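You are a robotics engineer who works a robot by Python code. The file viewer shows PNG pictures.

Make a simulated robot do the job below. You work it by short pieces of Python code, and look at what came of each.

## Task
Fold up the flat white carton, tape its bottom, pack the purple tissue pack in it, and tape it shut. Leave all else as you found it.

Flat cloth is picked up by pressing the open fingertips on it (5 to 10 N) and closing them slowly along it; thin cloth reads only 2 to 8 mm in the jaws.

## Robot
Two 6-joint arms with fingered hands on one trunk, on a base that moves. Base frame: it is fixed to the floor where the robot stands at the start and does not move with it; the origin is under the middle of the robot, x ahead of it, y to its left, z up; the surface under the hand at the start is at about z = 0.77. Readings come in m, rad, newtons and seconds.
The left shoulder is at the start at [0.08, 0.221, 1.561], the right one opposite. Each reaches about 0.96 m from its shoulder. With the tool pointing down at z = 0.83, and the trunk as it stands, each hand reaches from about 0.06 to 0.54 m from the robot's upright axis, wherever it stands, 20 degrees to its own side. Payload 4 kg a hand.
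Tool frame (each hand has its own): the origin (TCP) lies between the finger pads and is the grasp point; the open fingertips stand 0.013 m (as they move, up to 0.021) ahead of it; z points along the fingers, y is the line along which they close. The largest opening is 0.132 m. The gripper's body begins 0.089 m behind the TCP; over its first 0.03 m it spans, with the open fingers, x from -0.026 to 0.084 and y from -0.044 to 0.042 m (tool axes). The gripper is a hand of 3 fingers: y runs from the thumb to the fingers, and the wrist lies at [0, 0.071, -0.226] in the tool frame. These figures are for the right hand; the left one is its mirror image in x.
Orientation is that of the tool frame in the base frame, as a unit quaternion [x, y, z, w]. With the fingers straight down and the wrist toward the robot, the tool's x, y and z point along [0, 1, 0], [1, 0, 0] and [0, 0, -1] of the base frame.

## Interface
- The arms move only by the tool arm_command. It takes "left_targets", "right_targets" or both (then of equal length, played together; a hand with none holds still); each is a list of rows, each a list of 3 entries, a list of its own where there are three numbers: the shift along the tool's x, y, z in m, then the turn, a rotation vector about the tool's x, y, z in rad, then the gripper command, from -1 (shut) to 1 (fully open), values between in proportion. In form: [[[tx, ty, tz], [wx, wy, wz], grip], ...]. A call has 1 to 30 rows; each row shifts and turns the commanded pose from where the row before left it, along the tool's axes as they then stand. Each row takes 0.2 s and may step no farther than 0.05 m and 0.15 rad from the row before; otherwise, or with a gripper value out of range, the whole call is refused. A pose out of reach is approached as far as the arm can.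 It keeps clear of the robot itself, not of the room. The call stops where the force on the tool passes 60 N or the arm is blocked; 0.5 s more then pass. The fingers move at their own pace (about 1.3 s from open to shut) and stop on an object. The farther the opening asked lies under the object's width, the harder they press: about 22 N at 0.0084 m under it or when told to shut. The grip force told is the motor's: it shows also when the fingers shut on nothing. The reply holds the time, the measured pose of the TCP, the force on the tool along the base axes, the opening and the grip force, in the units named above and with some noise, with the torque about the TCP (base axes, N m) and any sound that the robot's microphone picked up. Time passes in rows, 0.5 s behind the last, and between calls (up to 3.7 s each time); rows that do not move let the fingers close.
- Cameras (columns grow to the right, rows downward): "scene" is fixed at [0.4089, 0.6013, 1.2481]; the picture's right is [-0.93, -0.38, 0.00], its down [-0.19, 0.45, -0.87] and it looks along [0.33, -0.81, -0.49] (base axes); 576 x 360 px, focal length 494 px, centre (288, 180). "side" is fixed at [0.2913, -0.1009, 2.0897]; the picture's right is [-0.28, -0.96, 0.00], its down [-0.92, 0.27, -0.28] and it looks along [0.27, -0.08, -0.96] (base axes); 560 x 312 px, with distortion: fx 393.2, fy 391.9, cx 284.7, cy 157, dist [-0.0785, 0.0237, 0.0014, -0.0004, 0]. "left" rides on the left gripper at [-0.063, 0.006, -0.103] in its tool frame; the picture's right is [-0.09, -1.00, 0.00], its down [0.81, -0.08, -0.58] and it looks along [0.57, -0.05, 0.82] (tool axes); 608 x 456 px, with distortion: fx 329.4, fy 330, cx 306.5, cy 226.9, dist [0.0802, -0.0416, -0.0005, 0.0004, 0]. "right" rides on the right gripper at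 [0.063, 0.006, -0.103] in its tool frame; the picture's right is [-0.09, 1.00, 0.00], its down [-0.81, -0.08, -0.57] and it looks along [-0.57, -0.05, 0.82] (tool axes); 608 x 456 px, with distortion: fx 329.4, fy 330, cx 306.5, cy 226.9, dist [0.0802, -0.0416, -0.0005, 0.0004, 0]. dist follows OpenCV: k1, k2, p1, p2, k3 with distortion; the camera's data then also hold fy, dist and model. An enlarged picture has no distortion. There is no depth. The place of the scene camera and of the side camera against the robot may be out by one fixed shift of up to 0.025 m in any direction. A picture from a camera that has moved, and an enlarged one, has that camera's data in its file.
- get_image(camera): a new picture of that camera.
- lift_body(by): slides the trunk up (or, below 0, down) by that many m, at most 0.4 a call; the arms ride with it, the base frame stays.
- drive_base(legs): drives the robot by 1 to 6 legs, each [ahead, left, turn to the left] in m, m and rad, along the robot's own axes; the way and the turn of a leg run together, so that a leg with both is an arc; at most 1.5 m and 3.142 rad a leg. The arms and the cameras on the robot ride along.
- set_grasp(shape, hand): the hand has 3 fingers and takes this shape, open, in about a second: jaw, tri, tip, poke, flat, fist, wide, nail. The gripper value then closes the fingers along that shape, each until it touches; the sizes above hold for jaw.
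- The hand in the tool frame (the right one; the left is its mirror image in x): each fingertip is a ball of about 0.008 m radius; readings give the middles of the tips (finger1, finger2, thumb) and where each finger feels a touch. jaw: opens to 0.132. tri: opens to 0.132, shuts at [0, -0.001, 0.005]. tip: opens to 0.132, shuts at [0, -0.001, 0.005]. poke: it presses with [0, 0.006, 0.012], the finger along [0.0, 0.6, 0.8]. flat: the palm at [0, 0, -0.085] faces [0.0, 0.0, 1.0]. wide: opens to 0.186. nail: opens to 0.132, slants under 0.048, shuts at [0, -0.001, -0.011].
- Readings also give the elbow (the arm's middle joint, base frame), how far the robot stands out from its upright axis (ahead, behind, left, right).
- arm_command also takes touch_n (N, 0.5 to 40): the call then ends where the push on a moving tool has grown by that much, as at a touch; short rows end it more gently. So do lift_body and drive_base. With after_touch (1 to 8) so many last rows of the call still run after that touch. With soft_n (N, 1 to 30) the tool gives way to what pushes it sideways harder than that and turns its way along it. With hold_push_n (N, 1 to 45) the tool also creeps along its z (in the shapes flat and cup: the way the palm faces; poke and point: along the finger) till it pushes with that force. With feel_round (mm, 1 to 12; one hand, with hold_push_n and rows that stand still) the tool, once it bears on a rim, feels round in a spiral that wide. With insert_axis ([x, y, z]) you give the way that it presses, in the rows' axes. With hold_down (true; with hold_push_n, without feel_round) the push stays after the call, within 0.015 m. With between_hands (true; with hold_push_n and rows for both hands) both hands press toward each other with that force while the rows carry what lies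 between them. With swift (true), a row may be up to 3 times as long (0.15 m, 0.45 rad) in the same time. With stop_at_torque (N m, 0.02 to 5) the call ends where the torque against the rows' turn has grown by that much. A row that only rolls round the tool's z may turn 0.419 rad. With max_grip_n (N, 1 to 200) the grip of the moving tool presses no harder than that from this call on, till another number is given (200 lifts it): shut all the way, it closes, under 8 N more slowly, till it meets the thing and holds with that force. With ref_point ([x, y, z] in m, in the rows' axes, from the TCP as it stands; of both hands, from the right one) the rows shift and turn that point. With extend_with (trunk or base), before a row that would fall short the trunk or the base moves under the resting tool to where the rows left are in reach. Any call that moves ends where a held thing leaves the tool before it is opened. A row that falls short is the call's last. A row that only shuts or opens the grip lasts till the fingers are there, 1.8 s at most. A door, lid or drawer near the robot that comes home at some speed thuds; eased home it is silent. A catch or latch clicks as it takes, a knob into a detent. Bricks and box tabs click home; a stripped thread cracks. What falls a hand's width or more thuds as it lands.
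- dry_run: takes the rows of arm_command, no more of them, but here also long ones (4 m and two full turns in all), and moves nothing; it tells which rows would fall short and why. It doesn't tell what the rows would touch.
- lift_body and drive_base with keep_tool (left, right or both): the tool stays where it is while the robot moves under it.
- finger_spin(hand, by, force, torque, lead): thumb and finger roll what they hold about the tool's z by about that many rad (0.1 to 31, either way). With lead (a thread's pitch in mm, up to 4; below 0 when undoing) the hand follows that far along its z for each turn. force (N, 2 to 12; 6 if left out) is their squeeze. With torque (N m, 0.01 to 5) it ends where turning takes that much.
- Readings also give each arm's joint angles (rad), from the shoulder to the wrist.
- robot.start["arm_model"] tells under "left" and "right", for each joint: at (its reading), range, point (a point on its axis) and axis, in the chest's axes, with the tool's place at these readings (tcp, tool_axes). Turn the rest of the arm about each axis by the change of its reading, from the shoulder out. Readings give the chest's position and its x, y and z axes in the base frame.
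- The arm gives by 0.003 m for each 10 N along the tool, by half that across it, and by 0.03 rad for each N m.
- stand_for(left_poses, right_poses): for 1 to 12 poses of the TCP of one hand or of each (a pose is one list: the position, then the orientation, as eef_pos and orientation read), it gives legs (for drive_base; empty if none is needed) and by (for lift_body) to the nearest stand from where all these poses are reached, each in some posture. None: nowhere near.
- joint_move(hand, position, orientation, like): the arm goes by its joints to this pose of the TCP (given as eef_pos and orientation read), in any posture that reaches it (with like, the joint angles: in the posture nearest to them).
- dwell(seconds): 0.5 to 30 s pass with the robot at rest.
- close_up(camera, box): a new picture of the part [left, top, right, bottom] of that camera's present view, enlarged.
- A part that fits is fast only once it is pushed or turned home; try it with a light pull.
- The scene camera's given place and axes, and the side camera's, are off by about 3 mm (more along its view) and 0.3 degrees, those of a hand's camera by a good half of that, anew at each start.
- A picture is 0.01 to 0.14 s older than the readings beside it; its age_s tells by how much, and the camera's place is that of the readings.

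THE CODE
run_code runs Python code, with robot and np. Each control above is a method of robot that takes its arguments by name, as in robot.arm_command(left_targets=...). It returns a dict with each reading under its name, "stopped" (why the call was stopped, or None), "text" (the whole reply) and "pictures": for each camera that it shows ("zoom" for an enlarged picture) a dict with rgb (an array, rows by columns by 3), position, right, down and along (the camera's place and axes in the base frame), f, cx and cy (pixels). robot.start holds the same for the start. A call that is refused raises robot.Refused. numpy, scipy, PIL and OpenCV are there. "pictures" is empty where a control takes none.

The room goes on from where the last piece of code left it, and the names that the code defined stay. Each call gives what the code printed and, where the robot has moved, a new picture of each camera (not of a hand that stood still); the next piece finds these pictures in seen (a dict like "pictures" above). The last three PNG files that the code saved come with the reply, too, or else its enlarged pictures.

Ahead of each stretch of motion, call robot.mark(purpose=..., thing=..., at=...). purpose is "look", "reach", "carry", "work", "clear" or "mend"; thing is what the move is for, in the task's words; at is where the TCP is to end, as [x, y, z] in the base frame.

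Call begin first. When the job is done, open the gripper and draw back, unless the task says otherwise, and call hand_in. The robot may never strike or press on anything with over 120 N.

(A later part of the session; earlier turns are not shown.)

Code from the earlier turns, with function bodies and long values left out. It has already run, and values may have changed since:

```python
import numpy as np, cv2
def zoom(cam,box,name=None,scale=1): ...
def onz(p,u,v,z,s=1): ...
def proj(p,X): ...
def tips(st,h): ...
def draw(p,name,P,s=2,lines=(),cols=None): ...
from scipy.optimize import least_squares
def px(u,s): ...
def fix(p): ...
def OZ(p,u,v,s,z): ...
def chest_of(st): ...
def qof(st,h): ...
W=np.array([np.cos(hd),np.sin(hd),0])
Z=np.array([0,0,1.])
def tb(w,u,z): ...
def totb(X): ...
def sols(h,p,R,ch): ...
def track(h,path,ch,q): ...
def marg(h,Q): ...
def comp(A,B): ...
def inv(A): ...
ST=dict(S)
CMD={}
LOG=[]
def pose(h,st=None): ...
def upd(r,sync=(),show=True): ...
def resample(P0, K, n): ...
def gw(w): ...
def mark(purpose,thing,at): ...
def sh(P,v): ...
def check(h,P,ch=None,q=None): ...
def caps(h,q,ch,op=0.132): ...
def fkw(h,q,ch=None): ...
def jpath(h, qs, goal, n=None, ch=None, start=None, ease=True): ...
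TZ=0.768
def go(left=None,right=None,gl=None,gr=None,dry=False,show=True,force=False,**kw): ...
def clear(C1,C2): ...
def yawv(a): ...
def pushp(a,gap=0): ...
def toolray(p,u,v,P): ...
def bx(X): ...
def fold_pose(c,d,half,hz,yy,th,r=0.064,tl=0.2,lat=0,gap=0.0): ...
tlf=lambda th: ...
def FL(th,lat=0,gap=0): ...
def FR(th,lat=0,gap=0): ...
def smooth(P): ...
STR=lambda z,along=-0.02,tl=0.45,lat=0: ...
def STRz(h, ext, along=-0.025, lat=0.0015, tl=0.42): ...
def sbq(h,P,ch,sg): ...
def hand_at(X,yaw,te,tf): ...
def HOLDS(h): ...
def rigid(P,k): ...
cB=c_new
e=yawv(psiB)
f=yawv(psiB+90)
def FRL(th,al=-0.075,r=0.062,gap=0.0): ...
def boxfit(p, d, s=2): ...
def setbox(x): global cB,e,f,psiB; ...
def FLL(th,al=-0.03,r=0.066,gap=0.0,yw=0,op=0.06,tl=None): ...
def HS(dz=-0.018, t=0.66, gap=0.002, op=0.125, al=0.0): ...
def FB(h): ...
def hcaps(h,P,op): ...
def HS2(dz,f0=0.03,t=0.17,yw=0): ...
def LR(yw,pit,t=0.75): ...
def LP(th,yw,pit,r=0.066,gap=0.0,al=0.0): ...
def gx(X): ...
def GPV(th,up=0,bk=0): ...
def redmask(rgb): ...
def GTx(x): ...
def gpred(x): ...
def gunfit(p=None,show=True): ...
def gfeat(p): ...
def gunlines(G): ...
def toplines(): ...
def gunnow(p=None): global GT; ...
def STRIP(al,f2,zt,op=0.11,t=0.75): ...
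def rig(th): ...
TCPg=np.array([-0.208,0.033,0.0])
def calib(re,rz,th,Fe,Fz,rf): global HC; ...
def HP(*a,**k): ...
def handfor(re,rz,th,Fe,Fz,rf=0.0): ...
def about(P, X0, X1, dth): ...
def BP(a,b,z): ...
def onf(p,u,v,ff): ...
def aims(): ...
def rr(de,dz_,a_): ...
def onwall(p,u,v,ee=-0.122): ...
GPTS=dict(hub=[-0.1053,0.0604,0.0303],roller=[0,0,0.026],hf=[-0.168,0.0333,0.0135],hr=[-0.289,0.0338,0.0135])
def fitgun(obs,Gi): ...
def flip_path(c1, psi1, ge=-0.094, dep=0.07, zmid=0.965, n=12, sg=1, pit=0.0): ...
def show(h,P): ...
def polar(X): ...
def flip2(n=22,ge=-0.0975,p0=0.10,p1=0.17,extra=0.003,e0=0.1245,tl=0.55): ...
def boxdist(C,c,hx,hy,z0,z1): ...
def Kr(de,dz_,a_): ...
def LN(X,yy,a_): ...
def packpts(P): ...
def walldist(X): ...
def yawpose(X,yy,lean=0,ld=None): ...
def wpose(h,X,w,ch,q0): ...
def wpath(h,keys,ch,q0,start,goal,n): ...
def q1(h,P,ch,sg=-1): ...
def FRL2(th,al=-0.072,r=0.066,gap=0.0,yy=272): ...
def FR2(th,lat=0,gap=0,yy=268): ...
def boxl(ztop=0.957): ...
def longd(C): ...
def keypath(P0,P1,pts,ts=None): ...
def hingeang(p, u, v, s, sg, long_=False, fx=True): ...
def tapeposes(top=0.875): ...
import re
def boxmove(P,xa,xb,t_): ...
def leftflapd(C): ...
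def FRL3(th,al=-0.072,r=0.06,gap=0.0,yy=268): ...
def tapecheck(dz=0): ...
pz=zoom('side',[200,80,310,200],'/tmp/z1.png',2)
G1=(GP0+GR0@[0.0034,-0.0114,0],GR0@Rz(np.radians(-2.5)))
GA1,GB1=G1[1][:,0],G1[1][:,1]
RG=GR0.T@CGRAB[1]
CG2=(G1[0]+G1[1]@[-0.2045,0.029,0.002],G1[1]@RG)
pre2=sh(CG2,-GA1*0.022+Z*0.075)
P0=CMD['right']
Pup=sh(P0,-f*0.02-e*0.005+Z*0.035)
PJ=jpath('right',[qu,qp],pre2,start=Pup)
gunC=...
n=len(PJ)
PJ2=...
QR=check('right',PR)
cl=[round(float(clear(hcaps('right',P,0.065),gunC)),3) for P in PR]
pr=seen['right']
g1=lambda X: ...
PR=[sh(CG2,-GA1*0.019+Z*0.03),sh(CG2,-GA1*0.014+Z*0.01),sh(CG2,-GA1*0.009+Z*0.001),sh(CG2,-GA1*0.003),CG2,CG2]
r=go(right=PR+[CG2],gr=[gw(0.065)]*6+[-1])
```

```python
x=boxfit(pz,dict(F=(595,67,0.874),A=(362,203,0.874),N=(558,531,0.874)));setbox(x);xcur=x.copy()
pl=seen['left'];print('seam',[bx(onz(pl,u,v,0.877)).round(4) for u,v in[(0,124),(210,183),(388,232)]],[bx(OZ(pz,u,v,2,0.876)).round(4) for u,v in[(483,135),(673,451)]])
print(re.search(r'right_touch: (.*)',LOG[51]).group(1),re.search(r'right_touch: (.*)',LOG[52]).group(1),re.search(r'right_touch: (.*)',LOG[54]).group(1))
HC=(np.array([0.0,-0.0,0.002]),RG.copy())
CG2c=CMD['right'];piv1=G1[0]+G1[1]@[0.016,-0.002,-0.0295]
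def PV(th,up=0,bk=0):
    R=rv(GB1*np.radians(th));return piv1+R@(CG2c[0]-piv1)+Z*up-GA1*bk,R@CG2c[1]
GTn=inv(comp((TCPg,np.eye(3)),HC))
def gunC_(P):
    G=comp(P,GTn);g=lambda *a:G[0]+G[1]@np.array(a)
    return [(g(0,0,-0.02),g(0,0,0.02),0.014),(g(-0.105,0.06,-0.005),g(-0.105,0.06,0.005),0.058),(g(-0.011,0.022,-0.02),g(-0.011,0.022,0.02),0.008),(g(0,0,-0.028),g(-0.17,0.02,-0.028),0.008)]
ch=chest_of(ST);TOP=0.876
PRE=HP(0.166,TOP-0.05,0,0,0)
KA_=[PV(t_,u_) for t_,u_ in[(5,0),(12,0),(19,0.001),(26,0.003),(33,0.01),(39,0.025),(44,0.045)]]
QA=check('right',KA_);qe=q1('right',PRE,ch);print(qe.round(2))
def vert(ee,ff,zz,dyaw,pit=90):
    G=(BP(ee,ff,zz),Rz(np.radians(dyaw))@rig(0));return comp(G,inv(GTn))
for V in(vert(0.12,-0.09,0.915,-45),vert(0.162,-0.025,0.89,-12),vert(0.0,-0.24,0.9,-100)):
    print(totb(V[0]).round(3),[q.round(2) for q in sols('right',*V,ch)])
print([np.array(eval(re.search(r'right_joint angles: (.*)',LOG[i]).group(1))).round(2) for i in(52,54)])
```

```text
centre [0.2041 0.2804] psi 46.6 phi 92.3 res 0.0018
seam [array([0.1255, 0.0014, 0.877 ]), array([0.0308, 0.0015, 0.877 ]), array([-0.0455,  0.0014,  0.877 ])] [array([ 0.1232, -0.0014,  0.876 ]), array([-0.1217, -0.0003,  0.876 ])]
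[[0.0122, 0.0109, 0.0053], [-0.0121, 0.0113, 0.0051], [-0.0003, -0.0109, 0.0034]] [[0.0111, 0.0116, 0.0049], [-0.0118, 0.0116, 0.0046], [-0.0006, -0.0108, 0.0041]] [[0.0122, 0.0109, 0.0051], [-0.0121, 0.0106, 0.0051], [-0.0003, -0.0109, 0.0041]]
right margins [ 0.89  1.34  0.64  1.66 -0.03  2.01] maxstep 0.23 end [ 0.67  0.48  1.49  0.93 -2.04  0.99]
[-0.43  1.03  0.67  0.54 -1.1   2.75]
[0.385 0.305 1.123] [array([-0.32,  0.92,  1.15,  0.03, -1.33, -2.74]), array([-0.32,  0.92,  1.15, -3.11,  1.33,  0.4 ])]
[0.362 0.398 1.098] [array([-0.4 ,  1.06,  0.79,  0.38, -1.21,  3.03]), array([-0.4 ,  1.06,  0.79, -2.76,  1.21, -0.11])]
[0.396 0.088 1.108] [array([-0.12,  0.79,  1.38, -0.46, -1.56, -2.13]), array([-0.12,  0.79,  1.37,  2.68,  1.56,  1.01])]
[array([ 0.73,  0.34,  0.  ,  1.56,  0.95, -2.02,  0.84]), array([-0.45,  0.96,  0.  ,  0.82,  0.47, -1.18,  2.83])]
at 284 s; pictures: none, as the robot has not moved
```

```python
print(QA.round(2))
def obst(C):
    # distances to table, carton, white tray, sheet
    def bd(X,lo,hi): v=np.maximum(np.array(lo)-X,X-np.array(hi));return np.linalg.norm(np.maximum(v,0))+min(v.max(),0)
    pts=[(totb(a+(b-a)*t_),r_) for a,b,r_ in C for t_ in np.linspace(0,1,5)]
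    sheet=min((np.hypot(max(0,(0.41+(X[2]-0.77)*0.478-X[0]))*0.902,max(0,X[1]-0.17)) if X[2]<1.02 else 0.2)-r_ for X,r_ in pts)
    return [round(float(v),3) for v in(min(X[2]-r_-TZ for X,r_ in pts),boxdist(C,cB,0.1255,0.0855,0.768,TOP),min(bd(X,[0.385,0.18,0],[0.58,0.43,0.83])-r_ for X,r_ in pts),sheet)]
def show(PP,QQ):
    LC=caps('left',qof(ST,'left'),ch,0.06)
    for P,q in zip(PP,QQ):
        G=comp(P,GTn);print(totb(G[0]).round(3),'pitch',round(float(np.degrees(np.arcsin(-G[1][2,0])))),'roll',round(float(G[1][2,2]),2),q.round(2),obst(gunC_(P)),round(float(clear(gunC_(P)+caps('right',q,ch,0.02),LC)),3))
PJ=jpath('right',[QA[4],qe],PRE,start=KA_[4],n=20);QJ=check('right',PJ,q=QA[4]);show(PJ,QJ)
```

```text
[[ 0.98  0.22  1.04  1.21 -1.73 -0.13]
 [ 0.94  0.19  1.23  1.15 -1.76  0.1 ]
 [ 0.89  0.2   1.37  1.09 -1.79  0.31]
 [ 0.83  0.24  1.45  1.03 -1.84  0.51]
 [ 0.77  0.31  1.49  0.98 -1.9   0.7 ]
 [ 0.72  0.39  1.5   0.95 -1.97  0.86]
 [ 0.67  0.48  1.49  0.93 -2.04  0.99]]
right margins [1.18 1.14 0.27 1.91 0.16 0.25] maxstep 0.15 end [-0.43  1.03  0.67  0.54 -1.1   2.76]
[ 0.39  -0.214  0.788] pitch 38 roll 0.78 [ 0.68  0.36  1.43  0.95 -1.84  0.84] [-0.01, 0.26, 0.295, 0.007] 0.322
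[ 0.404 -0.197  0.771] pitch 44 roll 0.72 [ 0.6   0.41  1.37  0.92 -1.79  0.99] [-0.025, 0.251, 0.27, -0.014] 0.322
[ 0.415 -0.176  0.759] pitch 48 roll 0.66 [ 0.52  0.46  1.31  0.89 -1.73  1.13] [-0.036, 0.241, 0.244, -0.014] 0.313
[ 0.423 -0.151  0.751] pitch 53 roll 0.6 [ 0.44  0.51  1.26  0.86 -1.68  1.26] [-0.043, 0.229, 0.215, -0.014] 0.299
[ 0.428 -0.124  0.746] pitch 56 roll 0.55 [ 0.37  0.55  1.21  0.83 -1.63  1.38] [-0.047, 0.217, 0.185, -0.014] 0.286
[ 0.431 -0.095  0.744] pitch 60 roll 0.49 [ 0.3   0.59  1.17  0.81 -1.59  1.5 ] [-0.048, 0.205, 0.155, -0.014] 0.273
[ 0.433 -0.063  0.744] pitch 63 roll 0.45 [ 0.24  0.63  1.12  0.79 -1.55  1.61] [-0.047, 0.19, 0.123, -0.022] 0.26
[ 0.433 -0.031  0.745] pitch 66 roll 0.4 [ 0.18  0.67  1.08  0.76 -1.51  1.72] [-0.045, 0.172, 0.091, -0.027] 0.245
[0.431 0.003 0.748] pitch 68 roll 0.36 [ 0.12  0.7   1.04  0.74 -1.47  1.82] [-0.041, 0.153, 0.058, -0.03] 0.228
[0.427 0.038 0.752] pitch 71 roll 0.32 [ 0.06  0.74  1.    0.72 -1.43  1.92] [-0.036, 0.132, 0.026, -0.03] 0.211
[0.423 0.073 0.757] pitch 73 roll 0.28 [ 0.01  0.77  0.96  0.7  -1.39  2.01] [-0.03, 0.109, -0.003, -0.029] 0.191
[0.417 0.109 0.763] pitch 75 roll 0.25 [-0.05  0.8   0.93  0.68 -1.36  2.1 ] [-0.024, 0.085, -0.019, -0.026] 0.169
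[0.41  0.146 0.769] pitch 77 roll 0.21 [-0.1   0.83  0.89  0.66 -1.32  2.19] [-0.017, 0.06, -0.013, -0.014] 0.15
[0.401 0.183 0.776] pitch 79 roll 0.18 [-0.15  0.86  0.86  0.64 -1.29  2.28] [-0.009, 0.033, -0.03, -0.012] 0.133
[0.391 0.22  0.784] pitch 81 roll 0.15 [-0.2   0.89  0.83  0.63 -1.26  2.36] [-0.001, 0.007, -0.039, 0.026] 0.12
[0.381 0.258 0.791] pitch 82 roll 0.12 [-0.24  0.92  0.79  0.61 -1.23  2.44] [0.007, -0.007, -0.031, 0.065] 0.113
[0.369 0.296 0.8  ] pitch 84 roll 0.09 [-0.29  0.95  0.76  0.59 -1.19  2.52] [0.016, -0.012, -0.02, 0.105] 0.11
[0.355 0.333 0.808] pitch 85 roll 0.06 [-0.34  0.97  0.73  0.58 -1.16  2.6 ] [0.025, 0.002, -0.007, 0.145] 0.113
[0.341 0.371 0.817] pitch 86 roll 0.03 [-0.38  1.    0.7   0.56 -1.13  2.68] [0.035, 0.02, 0.007, 0.186] 0.124
[0.326 0.409 0.827] pitch 87 roll 0.0 [-0.43  1.03  0.67  0.54 -1.1   2.76] [0.045, 0.037, 0.023, 0.227] 0.142
at 284 s; pictures: none, as the robot has not moved
```

```python
def optpath(h,q0,q1_,Xs,pt,ch,j6=1.92):
    n=len(Xs);Qi=np.array([q0+(q1_-q0)*(i+1)/(n+1) for i in range(n)])
    def res(v):
        Q_=np.vstack([q0,v.reshape(n,6),q1_]);out=[]
        for q,X in zip(Q_[1:-1],Xs):
            p,R=fkw(h,q,ch);out+=list((p+R@pt-X)*60)+[max(0,abs(q[4])-j6)*20,max(0,0.5-q[2])*20,max(0,abs(q[5])-2.9)*20]
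        return np.r_[out,np.diff(Q_,2,axis=0).ravel()*8,np.diff(Q_,axis=0).ravel()*1.0]
    r=least_squares(res,Qi.ravel(),max_nfev=25);return r.x.reshape(n,6)
from scipy.interpolate import CubicSpline,PchipInterpolator
i0=3;Ga=comp(KA_[i0],GTn)[0];Ge=comp(PRE,GTn)[0];print(totb(Ga),totb(Ge))
XK=np.array([Ga,tb(0.342,-0.205,0.815),tb(0.335,-0.15,0.85),tb(0.328,-0.06,0.88),tb(0.325,0.04,0.9),tb(0.325,0.14,0.915),tb(0.33,0.25,0.922),tb(0.338,0.335,0.915),tb(0.338,0.388,0.885),Ge])
s_=np.r_[0,np.cumsum(np.linalg.norm(np.diff(XK,axis=0),axis=1))];s_/=s_[-1];FX=PchipInterpolator(s_,XK)
tt=np.linspace(0,1,24)[1:-1];tt2=np.interp(tt,[0,0.15,0.4,0.85,1],[0,0.05,0.27,0.87,1])
Qo=optpath('right',QA[i0],qe,FX(tt2),GTn[0],ch)
PO=[fkw('right',q,ch) for q in Qo]+[PRE]
PC=KA_[:i0+1]+PO
QC=check('right',PC);show(PC,QC)
print([(round(float(np.linalg.norm(b[0]-a[0])),3),round(float(np.linalg.norm(lg(b[1]@a[1].T))),2)) for a,b in zip([CMD['right']]+PC[:-1],PC)])
```

```text
[ 0.3697 -0.2269  0.803 ] [0.3257 0.4087 0.8267]
right margins [0.89 1.14 0.27 1.58 0.09 0.25] maxstep 0.23 end [-0.43  1.03  0.67  0.54 -1.1   2.76]
[ 0.358 -0.228  0.798] pitch 5 roll 1.0 [ 0.98  0.22  1.04  1.21 -1.73 -0.13] [-0.023, 0.262, 0.33, 0.038] 0.322
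[ 0.362 -0.228  0.799] pitch 12 roll 0.98 [ 0.94  0.19  1.23  1.15 -1.76  0.1 ] [-0.01, 0.262, 0.327, 0.037] 0.322
[ 0.366 -0.227  0.801] pitch 19 roll 0.95 [ 0.89  0.2   1.37  1.09 -1.79  0.31] [-0.002, 0.263, 0.323, 0.037] 0.322
[ 0.37  -0.227  0.803] pitch 26 roll 0.9 [ 0.83  0.24  1.45  1.03 -1.84  0.51] [0.002, 0.264, 0.32, 0.037] 0.322
[ 0.361 -0.222  0.805] pitch 29 roll 0.87 [ 0.82  0.25  1.48  1.08 -1.87  0.69] [0.005, 0.257, 0.317, 0.044] 0.322
[ 0.352 -0.216  0.809] pitch 33 roll 0.82 [ 0.81  0.27  1.52  1.12 -1.89  0.87] [0.01, 0.251, 0.314, 0.052] 0.322
[ 0.344 -0.209  0.813] pitch 37 roll 0.76 [ 0.8   0.3   1.54  1.16 -1.9   1.05] [0.016, 0.246, 0.31, 0.06] 0.322
[ 0.338 -0.194  0.822] pitch 40 roll 0.7 [ 0.78  0.33  1.57  1.2  -1.91  1.22] [0.026, 0.236, 0.303, 0.068] 0.322
[ 0.336 -0.172  0.837] pitch 43 roll 0.63 [ 0.74  0.36  1.59  1.24 -1.92  1.38] [0.043, 0.223, 0.29, 0.075] 0.316
[ 0.335 -0.147  0.851] pitch 46 roll 0.57 [ 0.7   0.4   1.6   1.27 -1.92  1.53] [0.058, 0.211, 0.277, 0.08] 0.301
[ 0.332 -0.121  0.861] pitch 49 roll 0.49 [ 0.66  0.44  1.6   1.28 -1.92  1.67] [0.07, 0.199, 0.263, 0.086] 0.285
[ 0.33  -0.095  0.87 ] pitch 53 roll 0.41 [ 0.61  0.48  1.59  1.29 -1.91  1.8 ] [0.08, 0.188, 0.248, 0.09] 0.27
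[ 0.328 -0.068  0.878] pitch 56 roll 0.33 [ 0.56  0.53  1.56  1.28 -1.89  1.92] [0.09, 0.178, 0.233, 0.094] 0.254
[ 0.327 -0.031  0.887] pitch 59 roll 0.25 [ 0.49  0.57  1.53  1.27 -1.87  2.04] [0.1, 0.165, 0.204, 0.098] 0.233
[0.326 0.01  0.895] pitch 61 roll 0.17 [ 0.42  0.61  1.5   1.26 -1.85  2.14] [0.109, 0.154, 0.174, 0.102] 0.211
[0.325 0.052 0.902] pitch 63 roll 0.1 [ 0.35  0.65  1.45  1.24 -1.82  2.24] [0.118, 0.127, 0.144, 0.105] 0.191
[0.325 0.093 0.909] pitch 65 roll 0.03 [ 0.27  0.7   1.4   1.21 -1.78  2.32] [0.126, 0.101, 0.118, 0.107] 0.165
[0.325 0.134 0.914] pitch 67 roll -0.03 [ 0.2   0.74  1.35  1.17 -1.73  2.39] [0.132, 0.077, 0.095, 0.109] 0.141
[0.326 0.176 0.918] pitch 68 roll -0.08 [ 0.12  0.78  1.29  1.12 -1.68  2.46] [0.135, 0.057, 0.083, 0.11] 0.12
[0.328 0.218 0.921] pitch 70 roll -0.12 [ 0.04  0.82  1.22  1.07 -1.63  2.52] [0.137, 0.041, 0.083, 0.114] 0.093
[0.331 0.26  0.922] pitch 71 roll -0.14 [-0.03  0.86  1.15  1.01 -1.56  2.57] [0.137, 0.034, 0.083, 0.13] 0.078
[0.335 0.302 0.919] pitch 72 roll -0.15 [-0.11  0.9   1.08  0.95 -1.49  2.61] [0.134, 0.028, 0.079, 0.142] 0.08
[0.339 0.342 0.913] pitch 74 roll -0.14 [-0.19  0.94  1.01  0.88 -1.4   2.65] [0.128, 0.023, 0.072, 0.142] 0.096
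[0.339 0.375 0.898] pitch 77 roll -0.12 [-0.26  0.97  0.93  0.8  -1.32  2.67] [0.114, 0.028, 0.058, 0.192] 0.114
[0.336 0.392 0.879] pitch 80 roll -0.09 [-0.32  0.99  0.84  0.72 -1.25  2.7 ] [0.095, 0.032, 0.044, 0.192] 0.126
[0.331 0.402 0.855] pitch 84 roll -0.05 [-0.37  1.01  0.76  0.63 -1.18  2.73] [0.072, 0.036, 0.032, 0.192] 0.134
[0.326 0.409 0.827] pitch 87 roll 0.0 [-0.43  1.03  0.67  0.54 -1.1   2.76] [0.045, 0.037, 0.023, 0.227] 0.142
[(0.019, 0.09), (0.027, 0.12), (0.028, 0.12), (0.029, 0.12), (0.018, 0.13), (0.018, 0.12), (0.019, 0.12), (0.023, 0.11), (0.03, 0.09), (0.03, 0.09), (0.028, 0.09), (0.028, 0.09), (0.03, 0.09), (0.037, 0.09), (0.04, 0.08), (0.041, 0.08), (0.043, 0.07), (0.043, 0.07), (0.044, 0.06), (0.045, 0.05), (0.046, 0.05), (0.047, 0.04), (0.047, 0.04), (0.043, 0.05), (0.034, 0.07), (0.034, 0.07), (0.036, 0.07)]
at 284 s; pictures: none, as the robot has not moved
```

```python
mark('carry','tape gun',PRE[0])
r=go(right=PC[:20]);print(FB('left'),FB('right'))
G=gunnow();print('model',bx(comp(pose('right'),GTn)[0]).round(4))
```

```text
t 288.5 stopped: None
   | left_touch: [-, [0.0166, 0.039, 0.014], [0.0047, -0.0426, 0.0136]]
   | right_touch: [[0.0117, 0.005, 0.0044], [-0.0109, 0.0059, 0.0063], [-0.0003, -0.0158, 0.0032]]
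   | right joints allow a turn about the tool's z of: [0.349, -0.698]
  left tb [0.1931 0.272  0.8921] err [ 0.6 -1.4  8.5] rot [-0.014 -0.005 -0.003] F [-1.6  1.7 14.7] M [-0.28  0.19 -0.1 ] w 0.0605 g 0.1 q [-0.21 -0.01  1.79 -2.3   1.39 -2.22]
  right tb [0.3313 0.17   1.1275] err [ 0.9 -1.9  0.8] rot [ 0.002 -0.012  0.002] F [-0.5  0.3 -3.7] M [-0.24  0.08  0.  ] w 0.017 g 22.1 q [ 0.05  0.8   1.28  1.07 -1.64  2.53]
(array([ 0.2,  2.3, 14.7]), array([-0.06,  0.33, -0.1 ])) (array([-0.2,  0.6, -3.7]), array([-0.11,  0.23,  0.  ]))
in-hand rot deg [-2.8 -0.8 -0.8] shift mm [ 1.6 -1.7 -4.5] res 2.2 roller in tool [0.0533 0.0369 0.2007]
roller [ 0.034  -0.1323  0.9306] lean 15.8 axis [ 0.237 -0.965 -0.116]
model [ 0.0406 -0.1365  0.922 ]
at 289 s; pictures: scene, right, side
```

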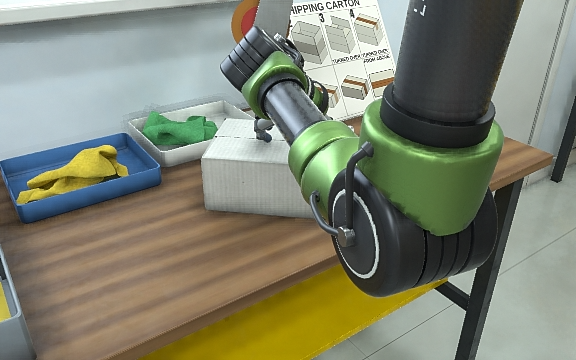

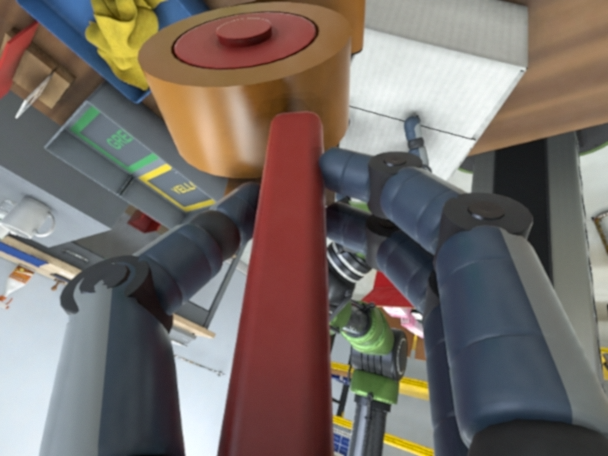

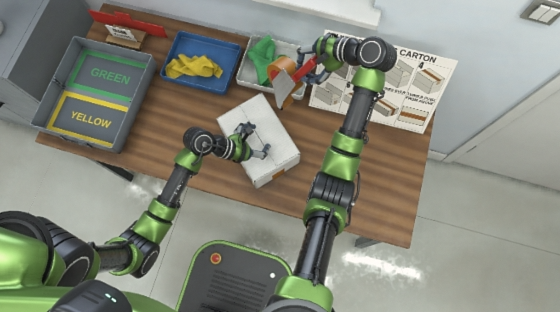

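```python
PP=PC[20:];nn=len(PP)
PP=[sh(P,(-Z*0.005-f*0.003+e*0.003)*((i+1)/nn)**2) for i,P in enumerate(PP)]
r=go(right=PP);print(FB('left'),FB('right'))
G=gunnow();print('model',bx(comp(pose('right'),GTn)[0]).round(4))
ps=zoom('scene',[130,70,290,220],'/tmp/z2.png',2)
pz=zoom('side',[195,60,305,160],'/tmp/z1.png',2)
draw(fix(ps),'/tmp/z2.png',[],2,gunlines(G)+toplines());draw(fix(pz),'/tmp/z1.png',[],2,gunlines(G)+toplines())
```

```text
t 290.6 stopped: None
   | left_touch: [-, [0.016, 0.039, 0.014], [0.005, -0.0433, 0.0147]]
   | right_touch: [[0.0121, 0.0057, 0.0052], [-0.0109, 0.0062, 0.0064], [-0.0001, -0.0158, 0.0027]]
   | right joints allow a turn about the tool's z of: [0.175, -0.349]
  left tb [0.1933 0.2725 0.8921] err [ 0.8 -0.9  8.5] rot [-0.016 -0.007 -0.003] F [-2.1  0.2 13.5] M [-0.25  0.06  0.  ] w 0.0606 g 0.0 q [-0.21 -0.01  1.79 -2.3   1.38 -2.22]
  right tb [0.3497 0.421  1.0336] err [ 2.9 -2.7  2.5] rot [ 0.005 -0.005 -0.006] F [-0.1  0.3 -4.2] M [-0.15  0.08 -0.01] w 0.0171 g 22.2 q [-0.42  1.    0.72  0.55 -1.11  2.76]
(array([-1.3,  1.7, 13.5]), array([-0.13,  0.22,  0.  ])) (array([ 0.2,  0.3, -4.2]), array([-0.04,  0.17, -0.01]))
in-hand rot deg [-4.8  3.5 -3.6] shift mm [ 1.4 -2.7 -4.7] res 2.7 roller in tool [0.0687 0.0403 0.1943]
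roller [ 0.1748 -0.0164  0.8346] lean -0.0 axis [ 0.077 -0.995  0.059]
model [ 0.1814 -0.0069  0.824 ]
at 291 s; pictures: scene, right, side, z2.png, z1.png
```

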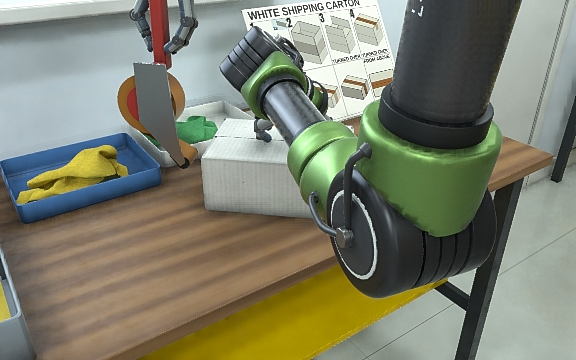

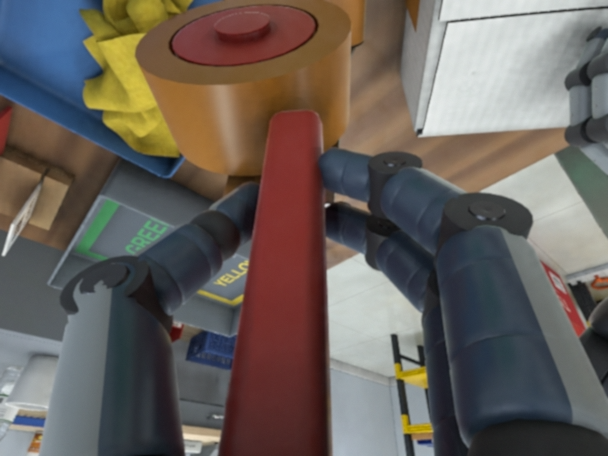

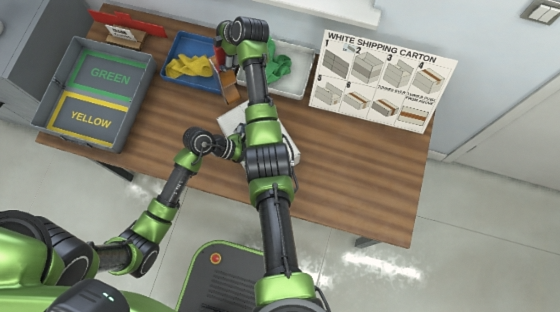

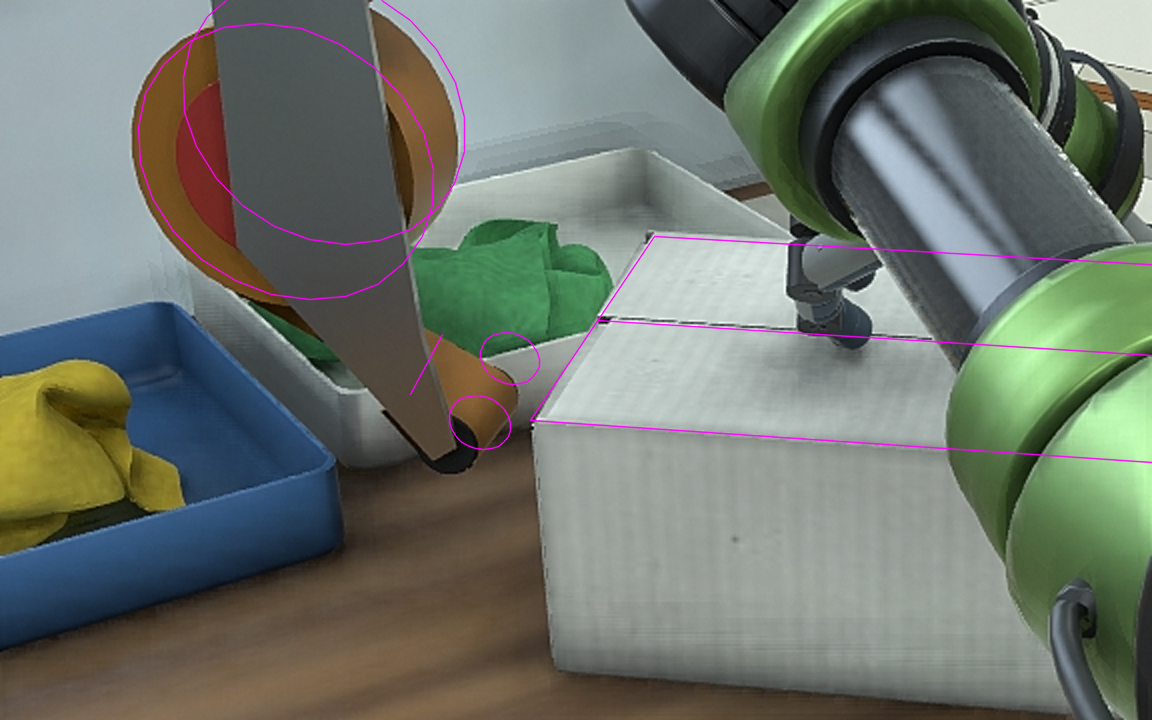

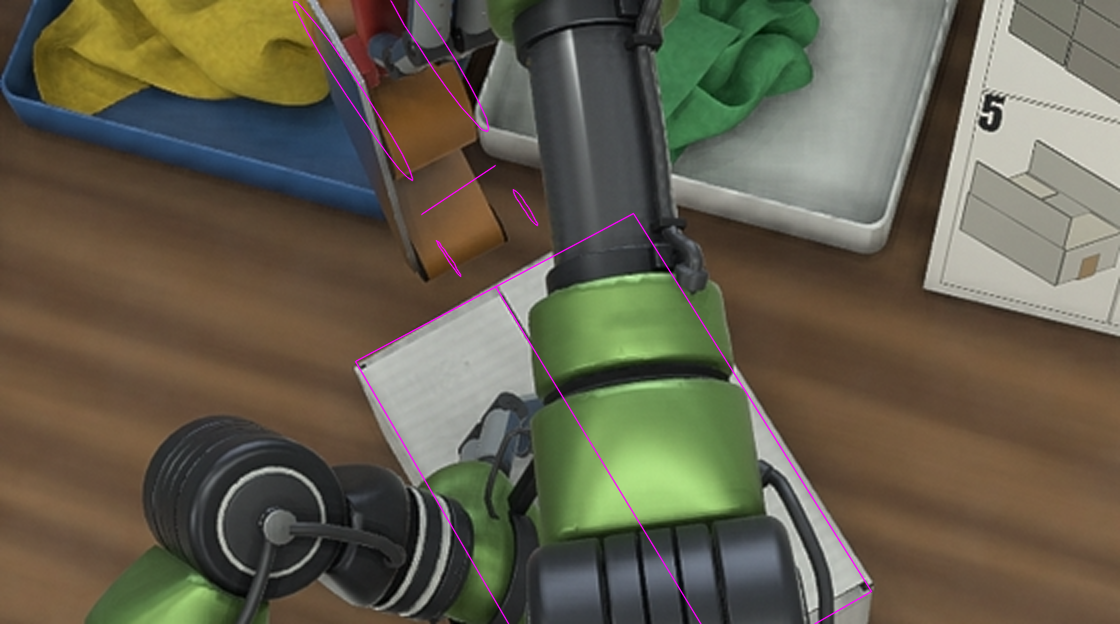

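```python
def tri2(obs):
    r=least_squares(lambda X:np.concatenate([(proj(fix(p),X)-[px(u,2),px(v,2)])/p['f']*np.linalg.norm(X-p['position']) for p,u,v in obs]),cB+Z*0.08);return r.x,np.abs(r.fun).max().round(4)
X,er=tri2([(ps,452,447),(pz,419,264)]);print(bx(X).round(4),er)
for u,v in[(428,281),(507,238)]: print(bx(OZ(pz,u,v,2,X[2])).round(4))
Gm=comp(pose('right'),GTn);Gm2=(X-Gm[1][:,2]*(-0.026),Gm[1]);print(bx(Gm2[0]).round(4),bx(Gm[0]).round(4),bx(CMD['right'][0]),bx(pose('right')[0]))
draw(fix(ps),'/tmp/z2.png',[],2,gunlines(Gm2)+toplines());draw(fix(pz),'/tmp/z1.png',[],2,gunlines(Gm2)+toplines())
```

```text
[0.1791 0.025  0.8299] 0.0002
[0.1676 0.0256 0.8299]
[ 0.168  -0.0253  0.8299]
[ 0.1789 -0.001   0.8299] [ 0.1814 -0.0069  0.824 ] [ 0.2022 -0.005   1.0311] [ 0.2022 -0.009   1.0336]
at 291 s; pictures: z2.png, z1.png
```

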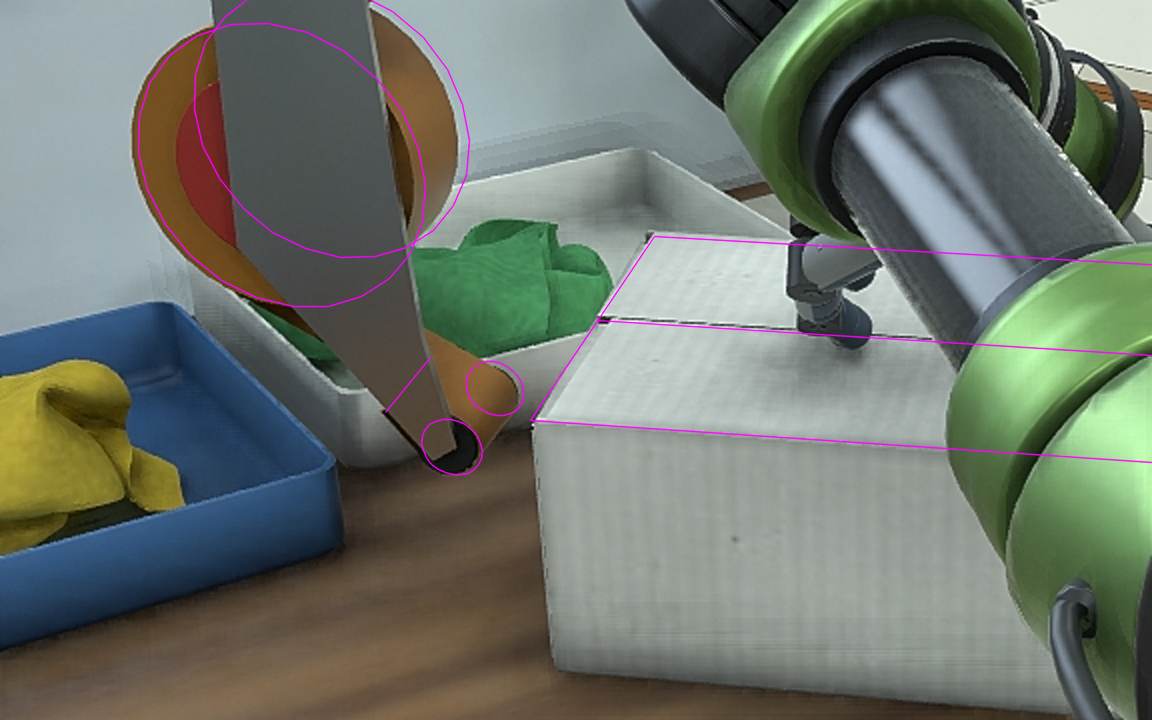

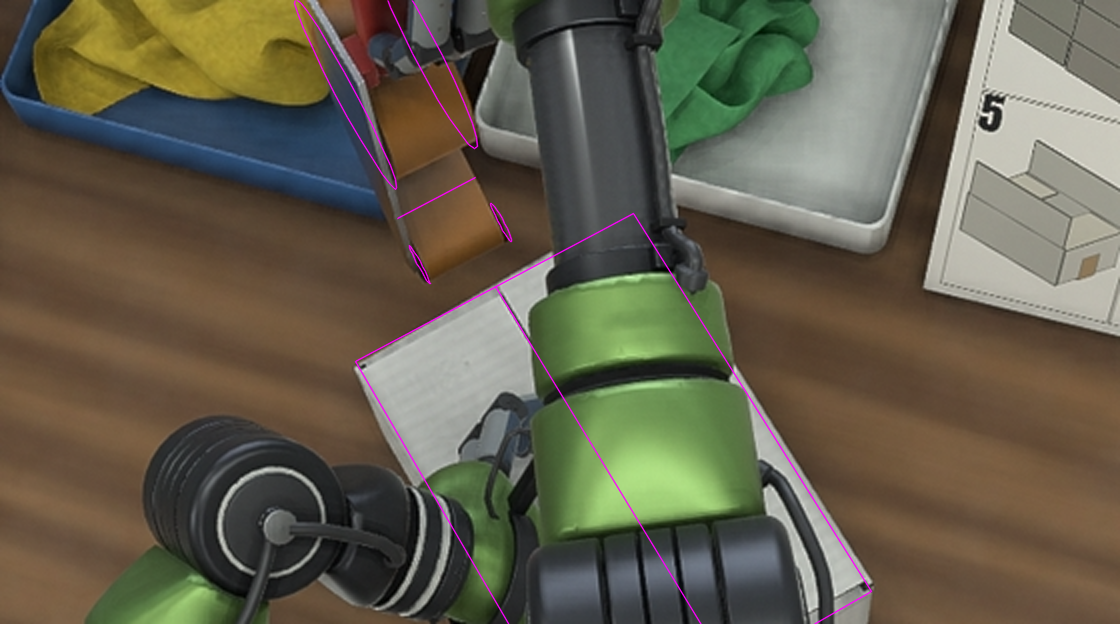

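```python
TCPg=np.array([-0.203,0.030,0.0])
calib(0.179,0.830,1.5,0,0,0)
PR=[HP(0.168,0.829,3,0,0),HP(0.152,0.828,5,0,0),HP(0.140,0.828,6,0,0),HP(0.1375,0.828,7,0.7,0),HP(0.1375,0.828,8,2,0),HP(0.1375,0.828,9,4,0),HP(0.1375,0.828,9,5.3,0)]
check('right',PR);print([bx(P[0]).round(3) for P in PR],[round(float(np.degrees(lg(P[1]@CMD['right'][1].T)@f)),1) for P in PR])
print(clear(gunC_(PR[-1])+caps('right',track('right',PR,chest_of(ST),qof(ST,'right'))[-1],chest_of(ST),0.02),caps('left',qof(ST,'left'),chest_of(ST),0.06)))
mark('work','tape gun on the far end wall of the carton',PR[-1][0])
r=go(right=PR+[PR[-1]]*2);print(FB('left'),FB('right'),np.array(ST['right_mean force'])@np.array([e,f,Z]).T)
ps=zoom('scene',[140,70,300,220],'/tmp/z2.png',2)
```

```text
[ 0.0046 -0.002   0.005 ] [[ 0.287 -0.037  0.957]
 [-0.011 -0.999 -0.036]
 [ 0.958 -0.    -0.287]]
right margins [1.46 1.24 0.45 2.29 0.63 0.14] maxstep 0.2 end [-0.4   0.86  1.02  0.46 -1.38  2.87]
[array([ 0.186, -0.005,  1.031]), array([ 0.163, -0.005,  1.03 ]), array([ 0.147, -0.005,  1.03 ]), array([ 0.141, -0.005,  1.03 ]), array([ 0.137, -0.005,  1.031]), array([ 0.132, -0.005,  1.031]), array([ 0.132, -0.005,  1.031])] [-1.7, -4.0, -5.2, -1.5, 3.5, 5.5, 7.3]
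0.05362619346854145
t 292.9 stopped: None
   | left_mean force: [-1.91, 0.16, 14.31]
   | left_touch: [-, [0.0161, 0.0385, 0.0147], [0.0052, -0.0431, 0.0147]]
   | right_mean force: [4.42, 1.44, -4.3]
   | right_touch: [[0.0111, 0.0046, 0.0042], [-0.0122, 0.0059, 0.0047], [0.0, -0.0173, 0.0037]]
   | right joints allow a turn about the tool's z of: [0.0, -1.047]
   | heard: rip
  left tb [0.1934 0.2723 0.892 ] err [ 0.9 -1.1  8.4] rot [-0.01  -0.007 -0.001] F [-2.3 -0.9 14.6] M [-0.17  0.13  0.03] w 0.0606 g 0.0 q [-0.21 -0.01  1.79 -2.31  1.38 -2.22]
  right tb [0.3034 0.3727 1.034 ] err [5.  0.1 3.2] rot [ 0.028 -0.022 -0.   ] F [ 2.4  3.4 -5.1] M [ 0.63 -0.54  0.04] w 0.0175 g 21.9 q [-0.39  0.84  1.07  0.48 -1.38  2.87]
(array([-2.2,  1.1, 14.6]), array([-0.02,  0.21,  0.03])) (array([ 4.2,  0.6, -5.1]), array([ 0.04, -0.82,  0.04])) [ 4.638   0.3151 -4.3   ]
at 293 s; pictures: scene, right, side, z2.png
```

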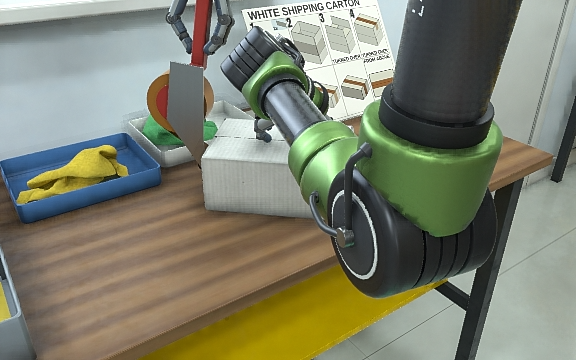

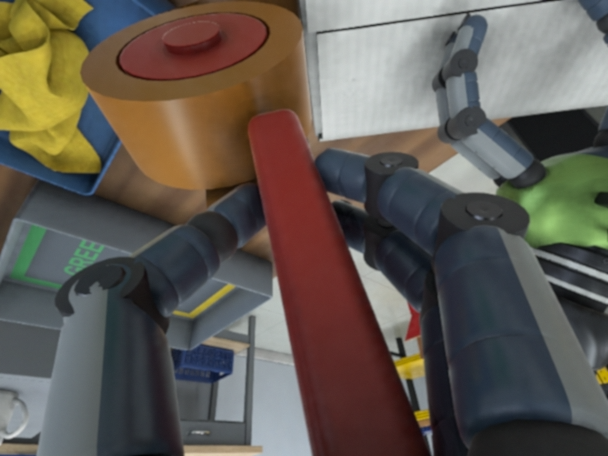

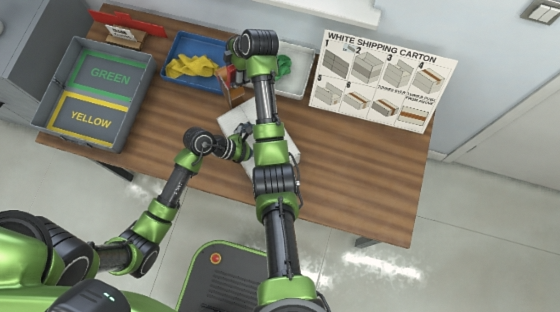

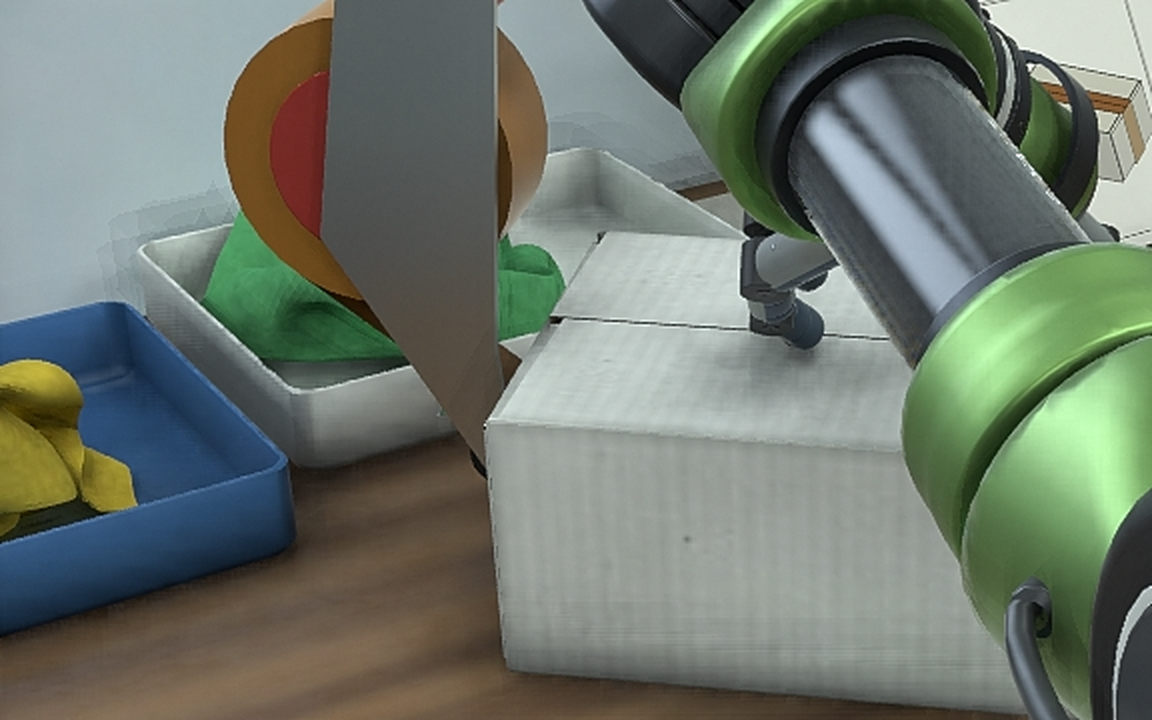

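```python
calib(0.1375,0.830,10,4.6,0,0)
K=[(0.1375,0.835,10,5.5,0),(0.1375,0.844,10.5,5.7,0),(0.1375,0.854,11,5.7,0),(0.1375,0.864,12,5.7,0),(0.1375,0.872,13,5.7,0),(0.1372,0.879,14,5.5,1.5),(0.1352,0.8835,15.5,4.8,3.6),(0.1315,0.8866,17,3.2,5.6),(0.1265,0.888,19,1.2,6.8),(0.119,0.888,20,0.3,7),(0.109,0.888,20,0,7),(0.098,0.888,20,0,7)]
PR=[HP(*k) for k in K]
QR=check('right',PR);print([bx(P[0]).round(3) for P in PR],[round(float(np.degrees(lg(P[1]@CMD['right'][1].T)@f)),1) for P in PR])
def gunCG(G):
    g=lambda *a:G[0]+G[1]@np.array(a)
    return [(g(0,0,-0.02),g(0,0,0.02),0.014),(g(-0.105,0.06,-0.005),g(-0.105,0.06,0.005),0.058),(g(0,0,-0.028),g(-0.17,0.02,-0.028),0.006),(g(0,0,0.024),g(-0.1,0.008,0.024),0.004)]
LC=caps('left',qof(ST,'left'),chest_of(ST),0.06)+hcaps('left',pose('left'),0.06)
print([round(float(clear(gunCG((BP(k[0],0,k[1]),rig(k[2])))+caps('right',q,chest_of(ST),0.02),LC)),3) for k,q in zip(K,QR)])
```

```text
[0.0064 0.0012 0.005 ] [[ 0.286 -0.072  0.956]
 [-0.021 -0.997 -0.069]
 [ 0.958 -0.    -0.287]]
right margins [1.47 1.29 0.6  2.23 0.51 0.09] maxstep 0.11 end [-0.29  0.55  1.66  0.63 -1.45  2.88]
[array([ 0.131, -0.005,  1.036]), array([ 0.13 , -0.005,  1.045]), array([ 0.128, -0.005,  1.055]), array([ 0.124, -0.005,  1.065]), array([ 0.121, -0.005,  1.072]), array([ 0.117, -0.005,  1.078]), array([ 0.11 , -0.005,  1.081]), array([ 0.102, -0.005,  1.083]), array([ 0.091, -0.005,  1.082]), array([ 0.081, -0.005,  1.082]), array([ 0.071, -0.005,  1.082]), array([ 0.06 , -0.005,  1.082])] [1.2, 1.0, 0.5, -0.6, -1.6, -2.7, -4.9, -8.1, -12.5, -15.6, -17.1, -17.1]
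[0.08, 0.082, 0.083, 0.083, 0.083, 0.082, 0.079, 0.074, 0.067, 0.059, 0.049, 0.039]
at 293 s; pictures: none, as the robot has not moved
```

```python
mark('work','tape gun along the top seam of the carton',PR[-1][0])
r=go(right=PR+[PR[-1]]*2);print(FB('left'),FB('right'),np.array(ST['right_mean force'])@np.array([e,f,Z]).T)
ps=zoom('scene',[170,60,330,210],'/tmp/z2.png',2)
pz=zoom('side',[195,70,305,170],'/tmp/z1.png',2)
```

```text
t 296.1 stopped: None
   | left_mean force: [-1.26, 0.3, 13.32]
   | left_touch: [-, [0.0165, 0.0401, 0.0137], [0.0053, -0.0423, 0.0144]]
   | right_mean force: [1.01, 0.54, 2.29]
   | right_touch: [[0.0103, 0.0051, 0.0031], [-0.0117, 0.0063, 0.0052], [0.0001, -0.0175, 0.0035]]
   | right joints allow a turn about the tool's z of: [0.0, -1.222]
   | heard: rip
  left tb [0.1931 0.2717 0.8919] err [ 0.6 -1.7  8.3] rot [-0.013 -0.009 -0.   ] F [-1.7 -0.8 14.2] M [-0.2   0.09 -0.03] w 0.0603 g 0.1 q [-0.21 -0.01  1.79 -2.3   1.38 -2.22]
  right tb [0.251  0.3189 1.0879] err [ 2.1 -1.6  6. ] rot [ 0.01  -0.023 -0.003] F [1.1 0.5 2.7] M [ 0.19 -0.28  0.  ] w 0.0186 g 22.0 q [-0.29  0.54  1.69  0.63 -1.45  2.88]
(array([-1.8,  0.7, 14.2]), array([-0.07,  0.2 , -0.03])) (array([ 1.1, -0.5,  2.7]), array([-0.07, -0.33,  0.  ])) [1.1114 0.2765 2.29  ]
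at 296 s; pictures: scene, right, side, z2.png, z1.png
```

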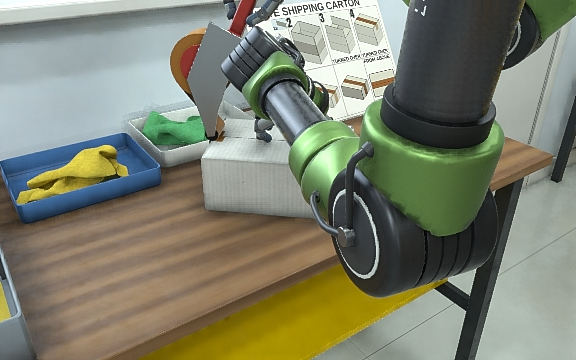

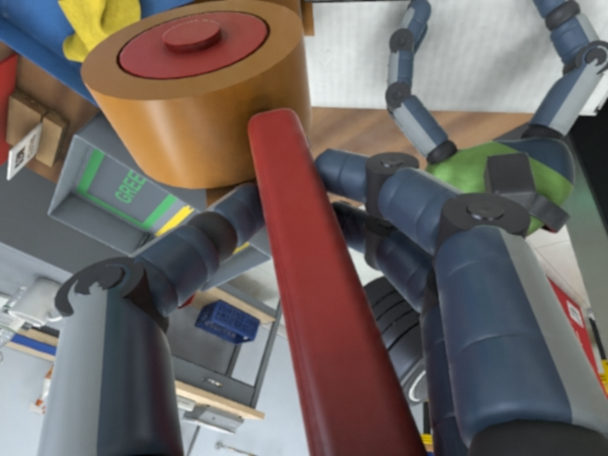

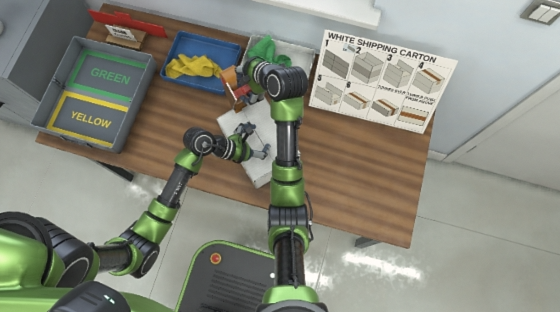

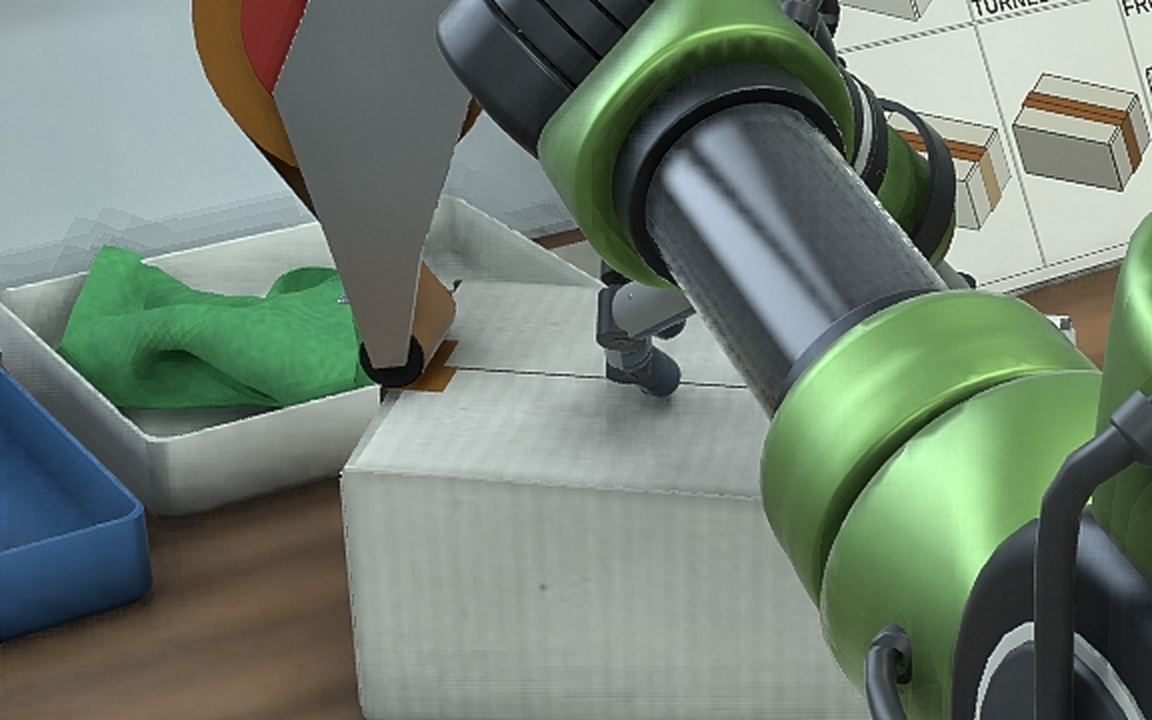

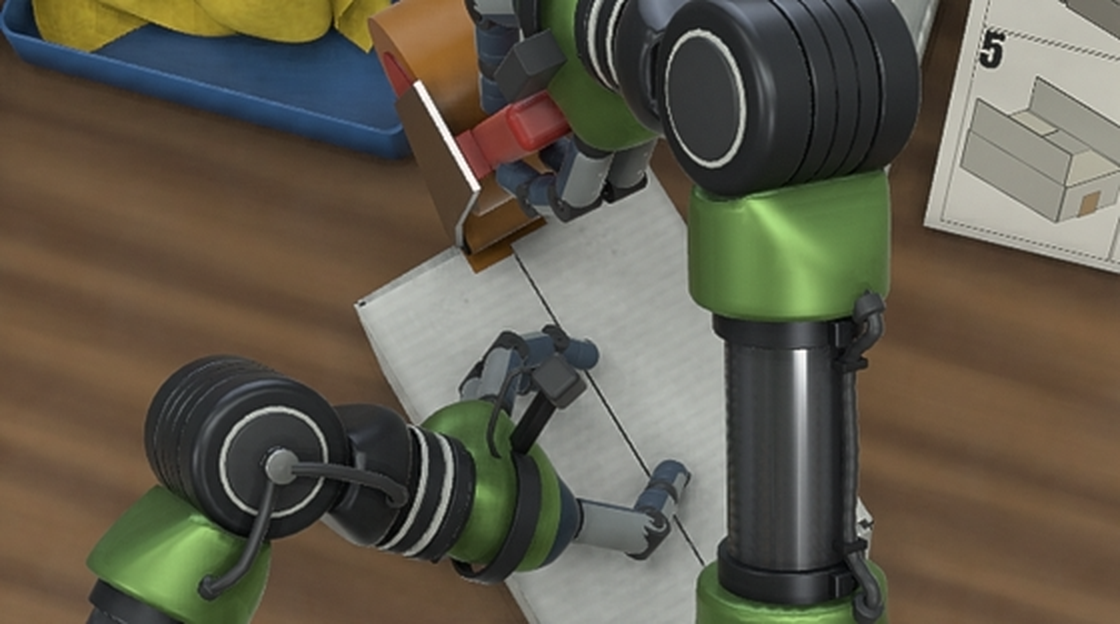

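```python
X=onf(fix(ps),px(392,2),px(362,2),0.026);print('roller',X.round(4))
Xa=onf(fix(ps),px(408,2),px(362,2),0.03);Xb=onf(fix(ps),px(459,2),px(143,2),0.03);print('edge angle',np.degrees(np.arctan2(-(Xb-Xa)[0],(Xb-Xa)[2])))
print([bx(OZ(pz,u,v,2,0.877)).round(4) for u,v in[(476,272),(546,222),(514,250)]])
print(bx(pose('right')[0]),[bx(t).round(3) for t in tips(ST,'right')])
Gq=(BP(X[0],0,X[2]),rig(27));draw(fix(ps),'/tmp/z2.png',[],2,gunlines(Gq)+toplines())
LC=caps('left',qof(ST,'left'),chest_of(ST),0.06)+hcaps('left',pose('left'),0.06)
for re_ in(0.1,0.09,0.08,0.07):
    print(re_,[round(float(clear(gunCG((BP(re_,0,0.888),rig(l_))),LC)),3) for l_ in(15,20,27)])
```

```text
roller [0.122  0.026  0.8893]
edge angle 16.115662928753316
[array([0.105 , 0.0225, 0.877 ]), array([ 0.1113, -0.0239,  0.877 ]), array([ 0.1058, -0.0012,  0.877 ])]
[ 0.0602 -0.0076  1.0879] [array([ 0.052, -0.018,  1.079]), array([0.05 , 0.005, 1.083]), array([ 0.083, -0.007,  1.091])]
0.1 [0.046, 0.041, 0.033]
0.09 [0.037, 0.032, 0.024]
0.08 [0.027, 0.022, 0.015]
0.07 [0.017, 0.013, 0.006]
at 296 s; pictures: z2.png
```

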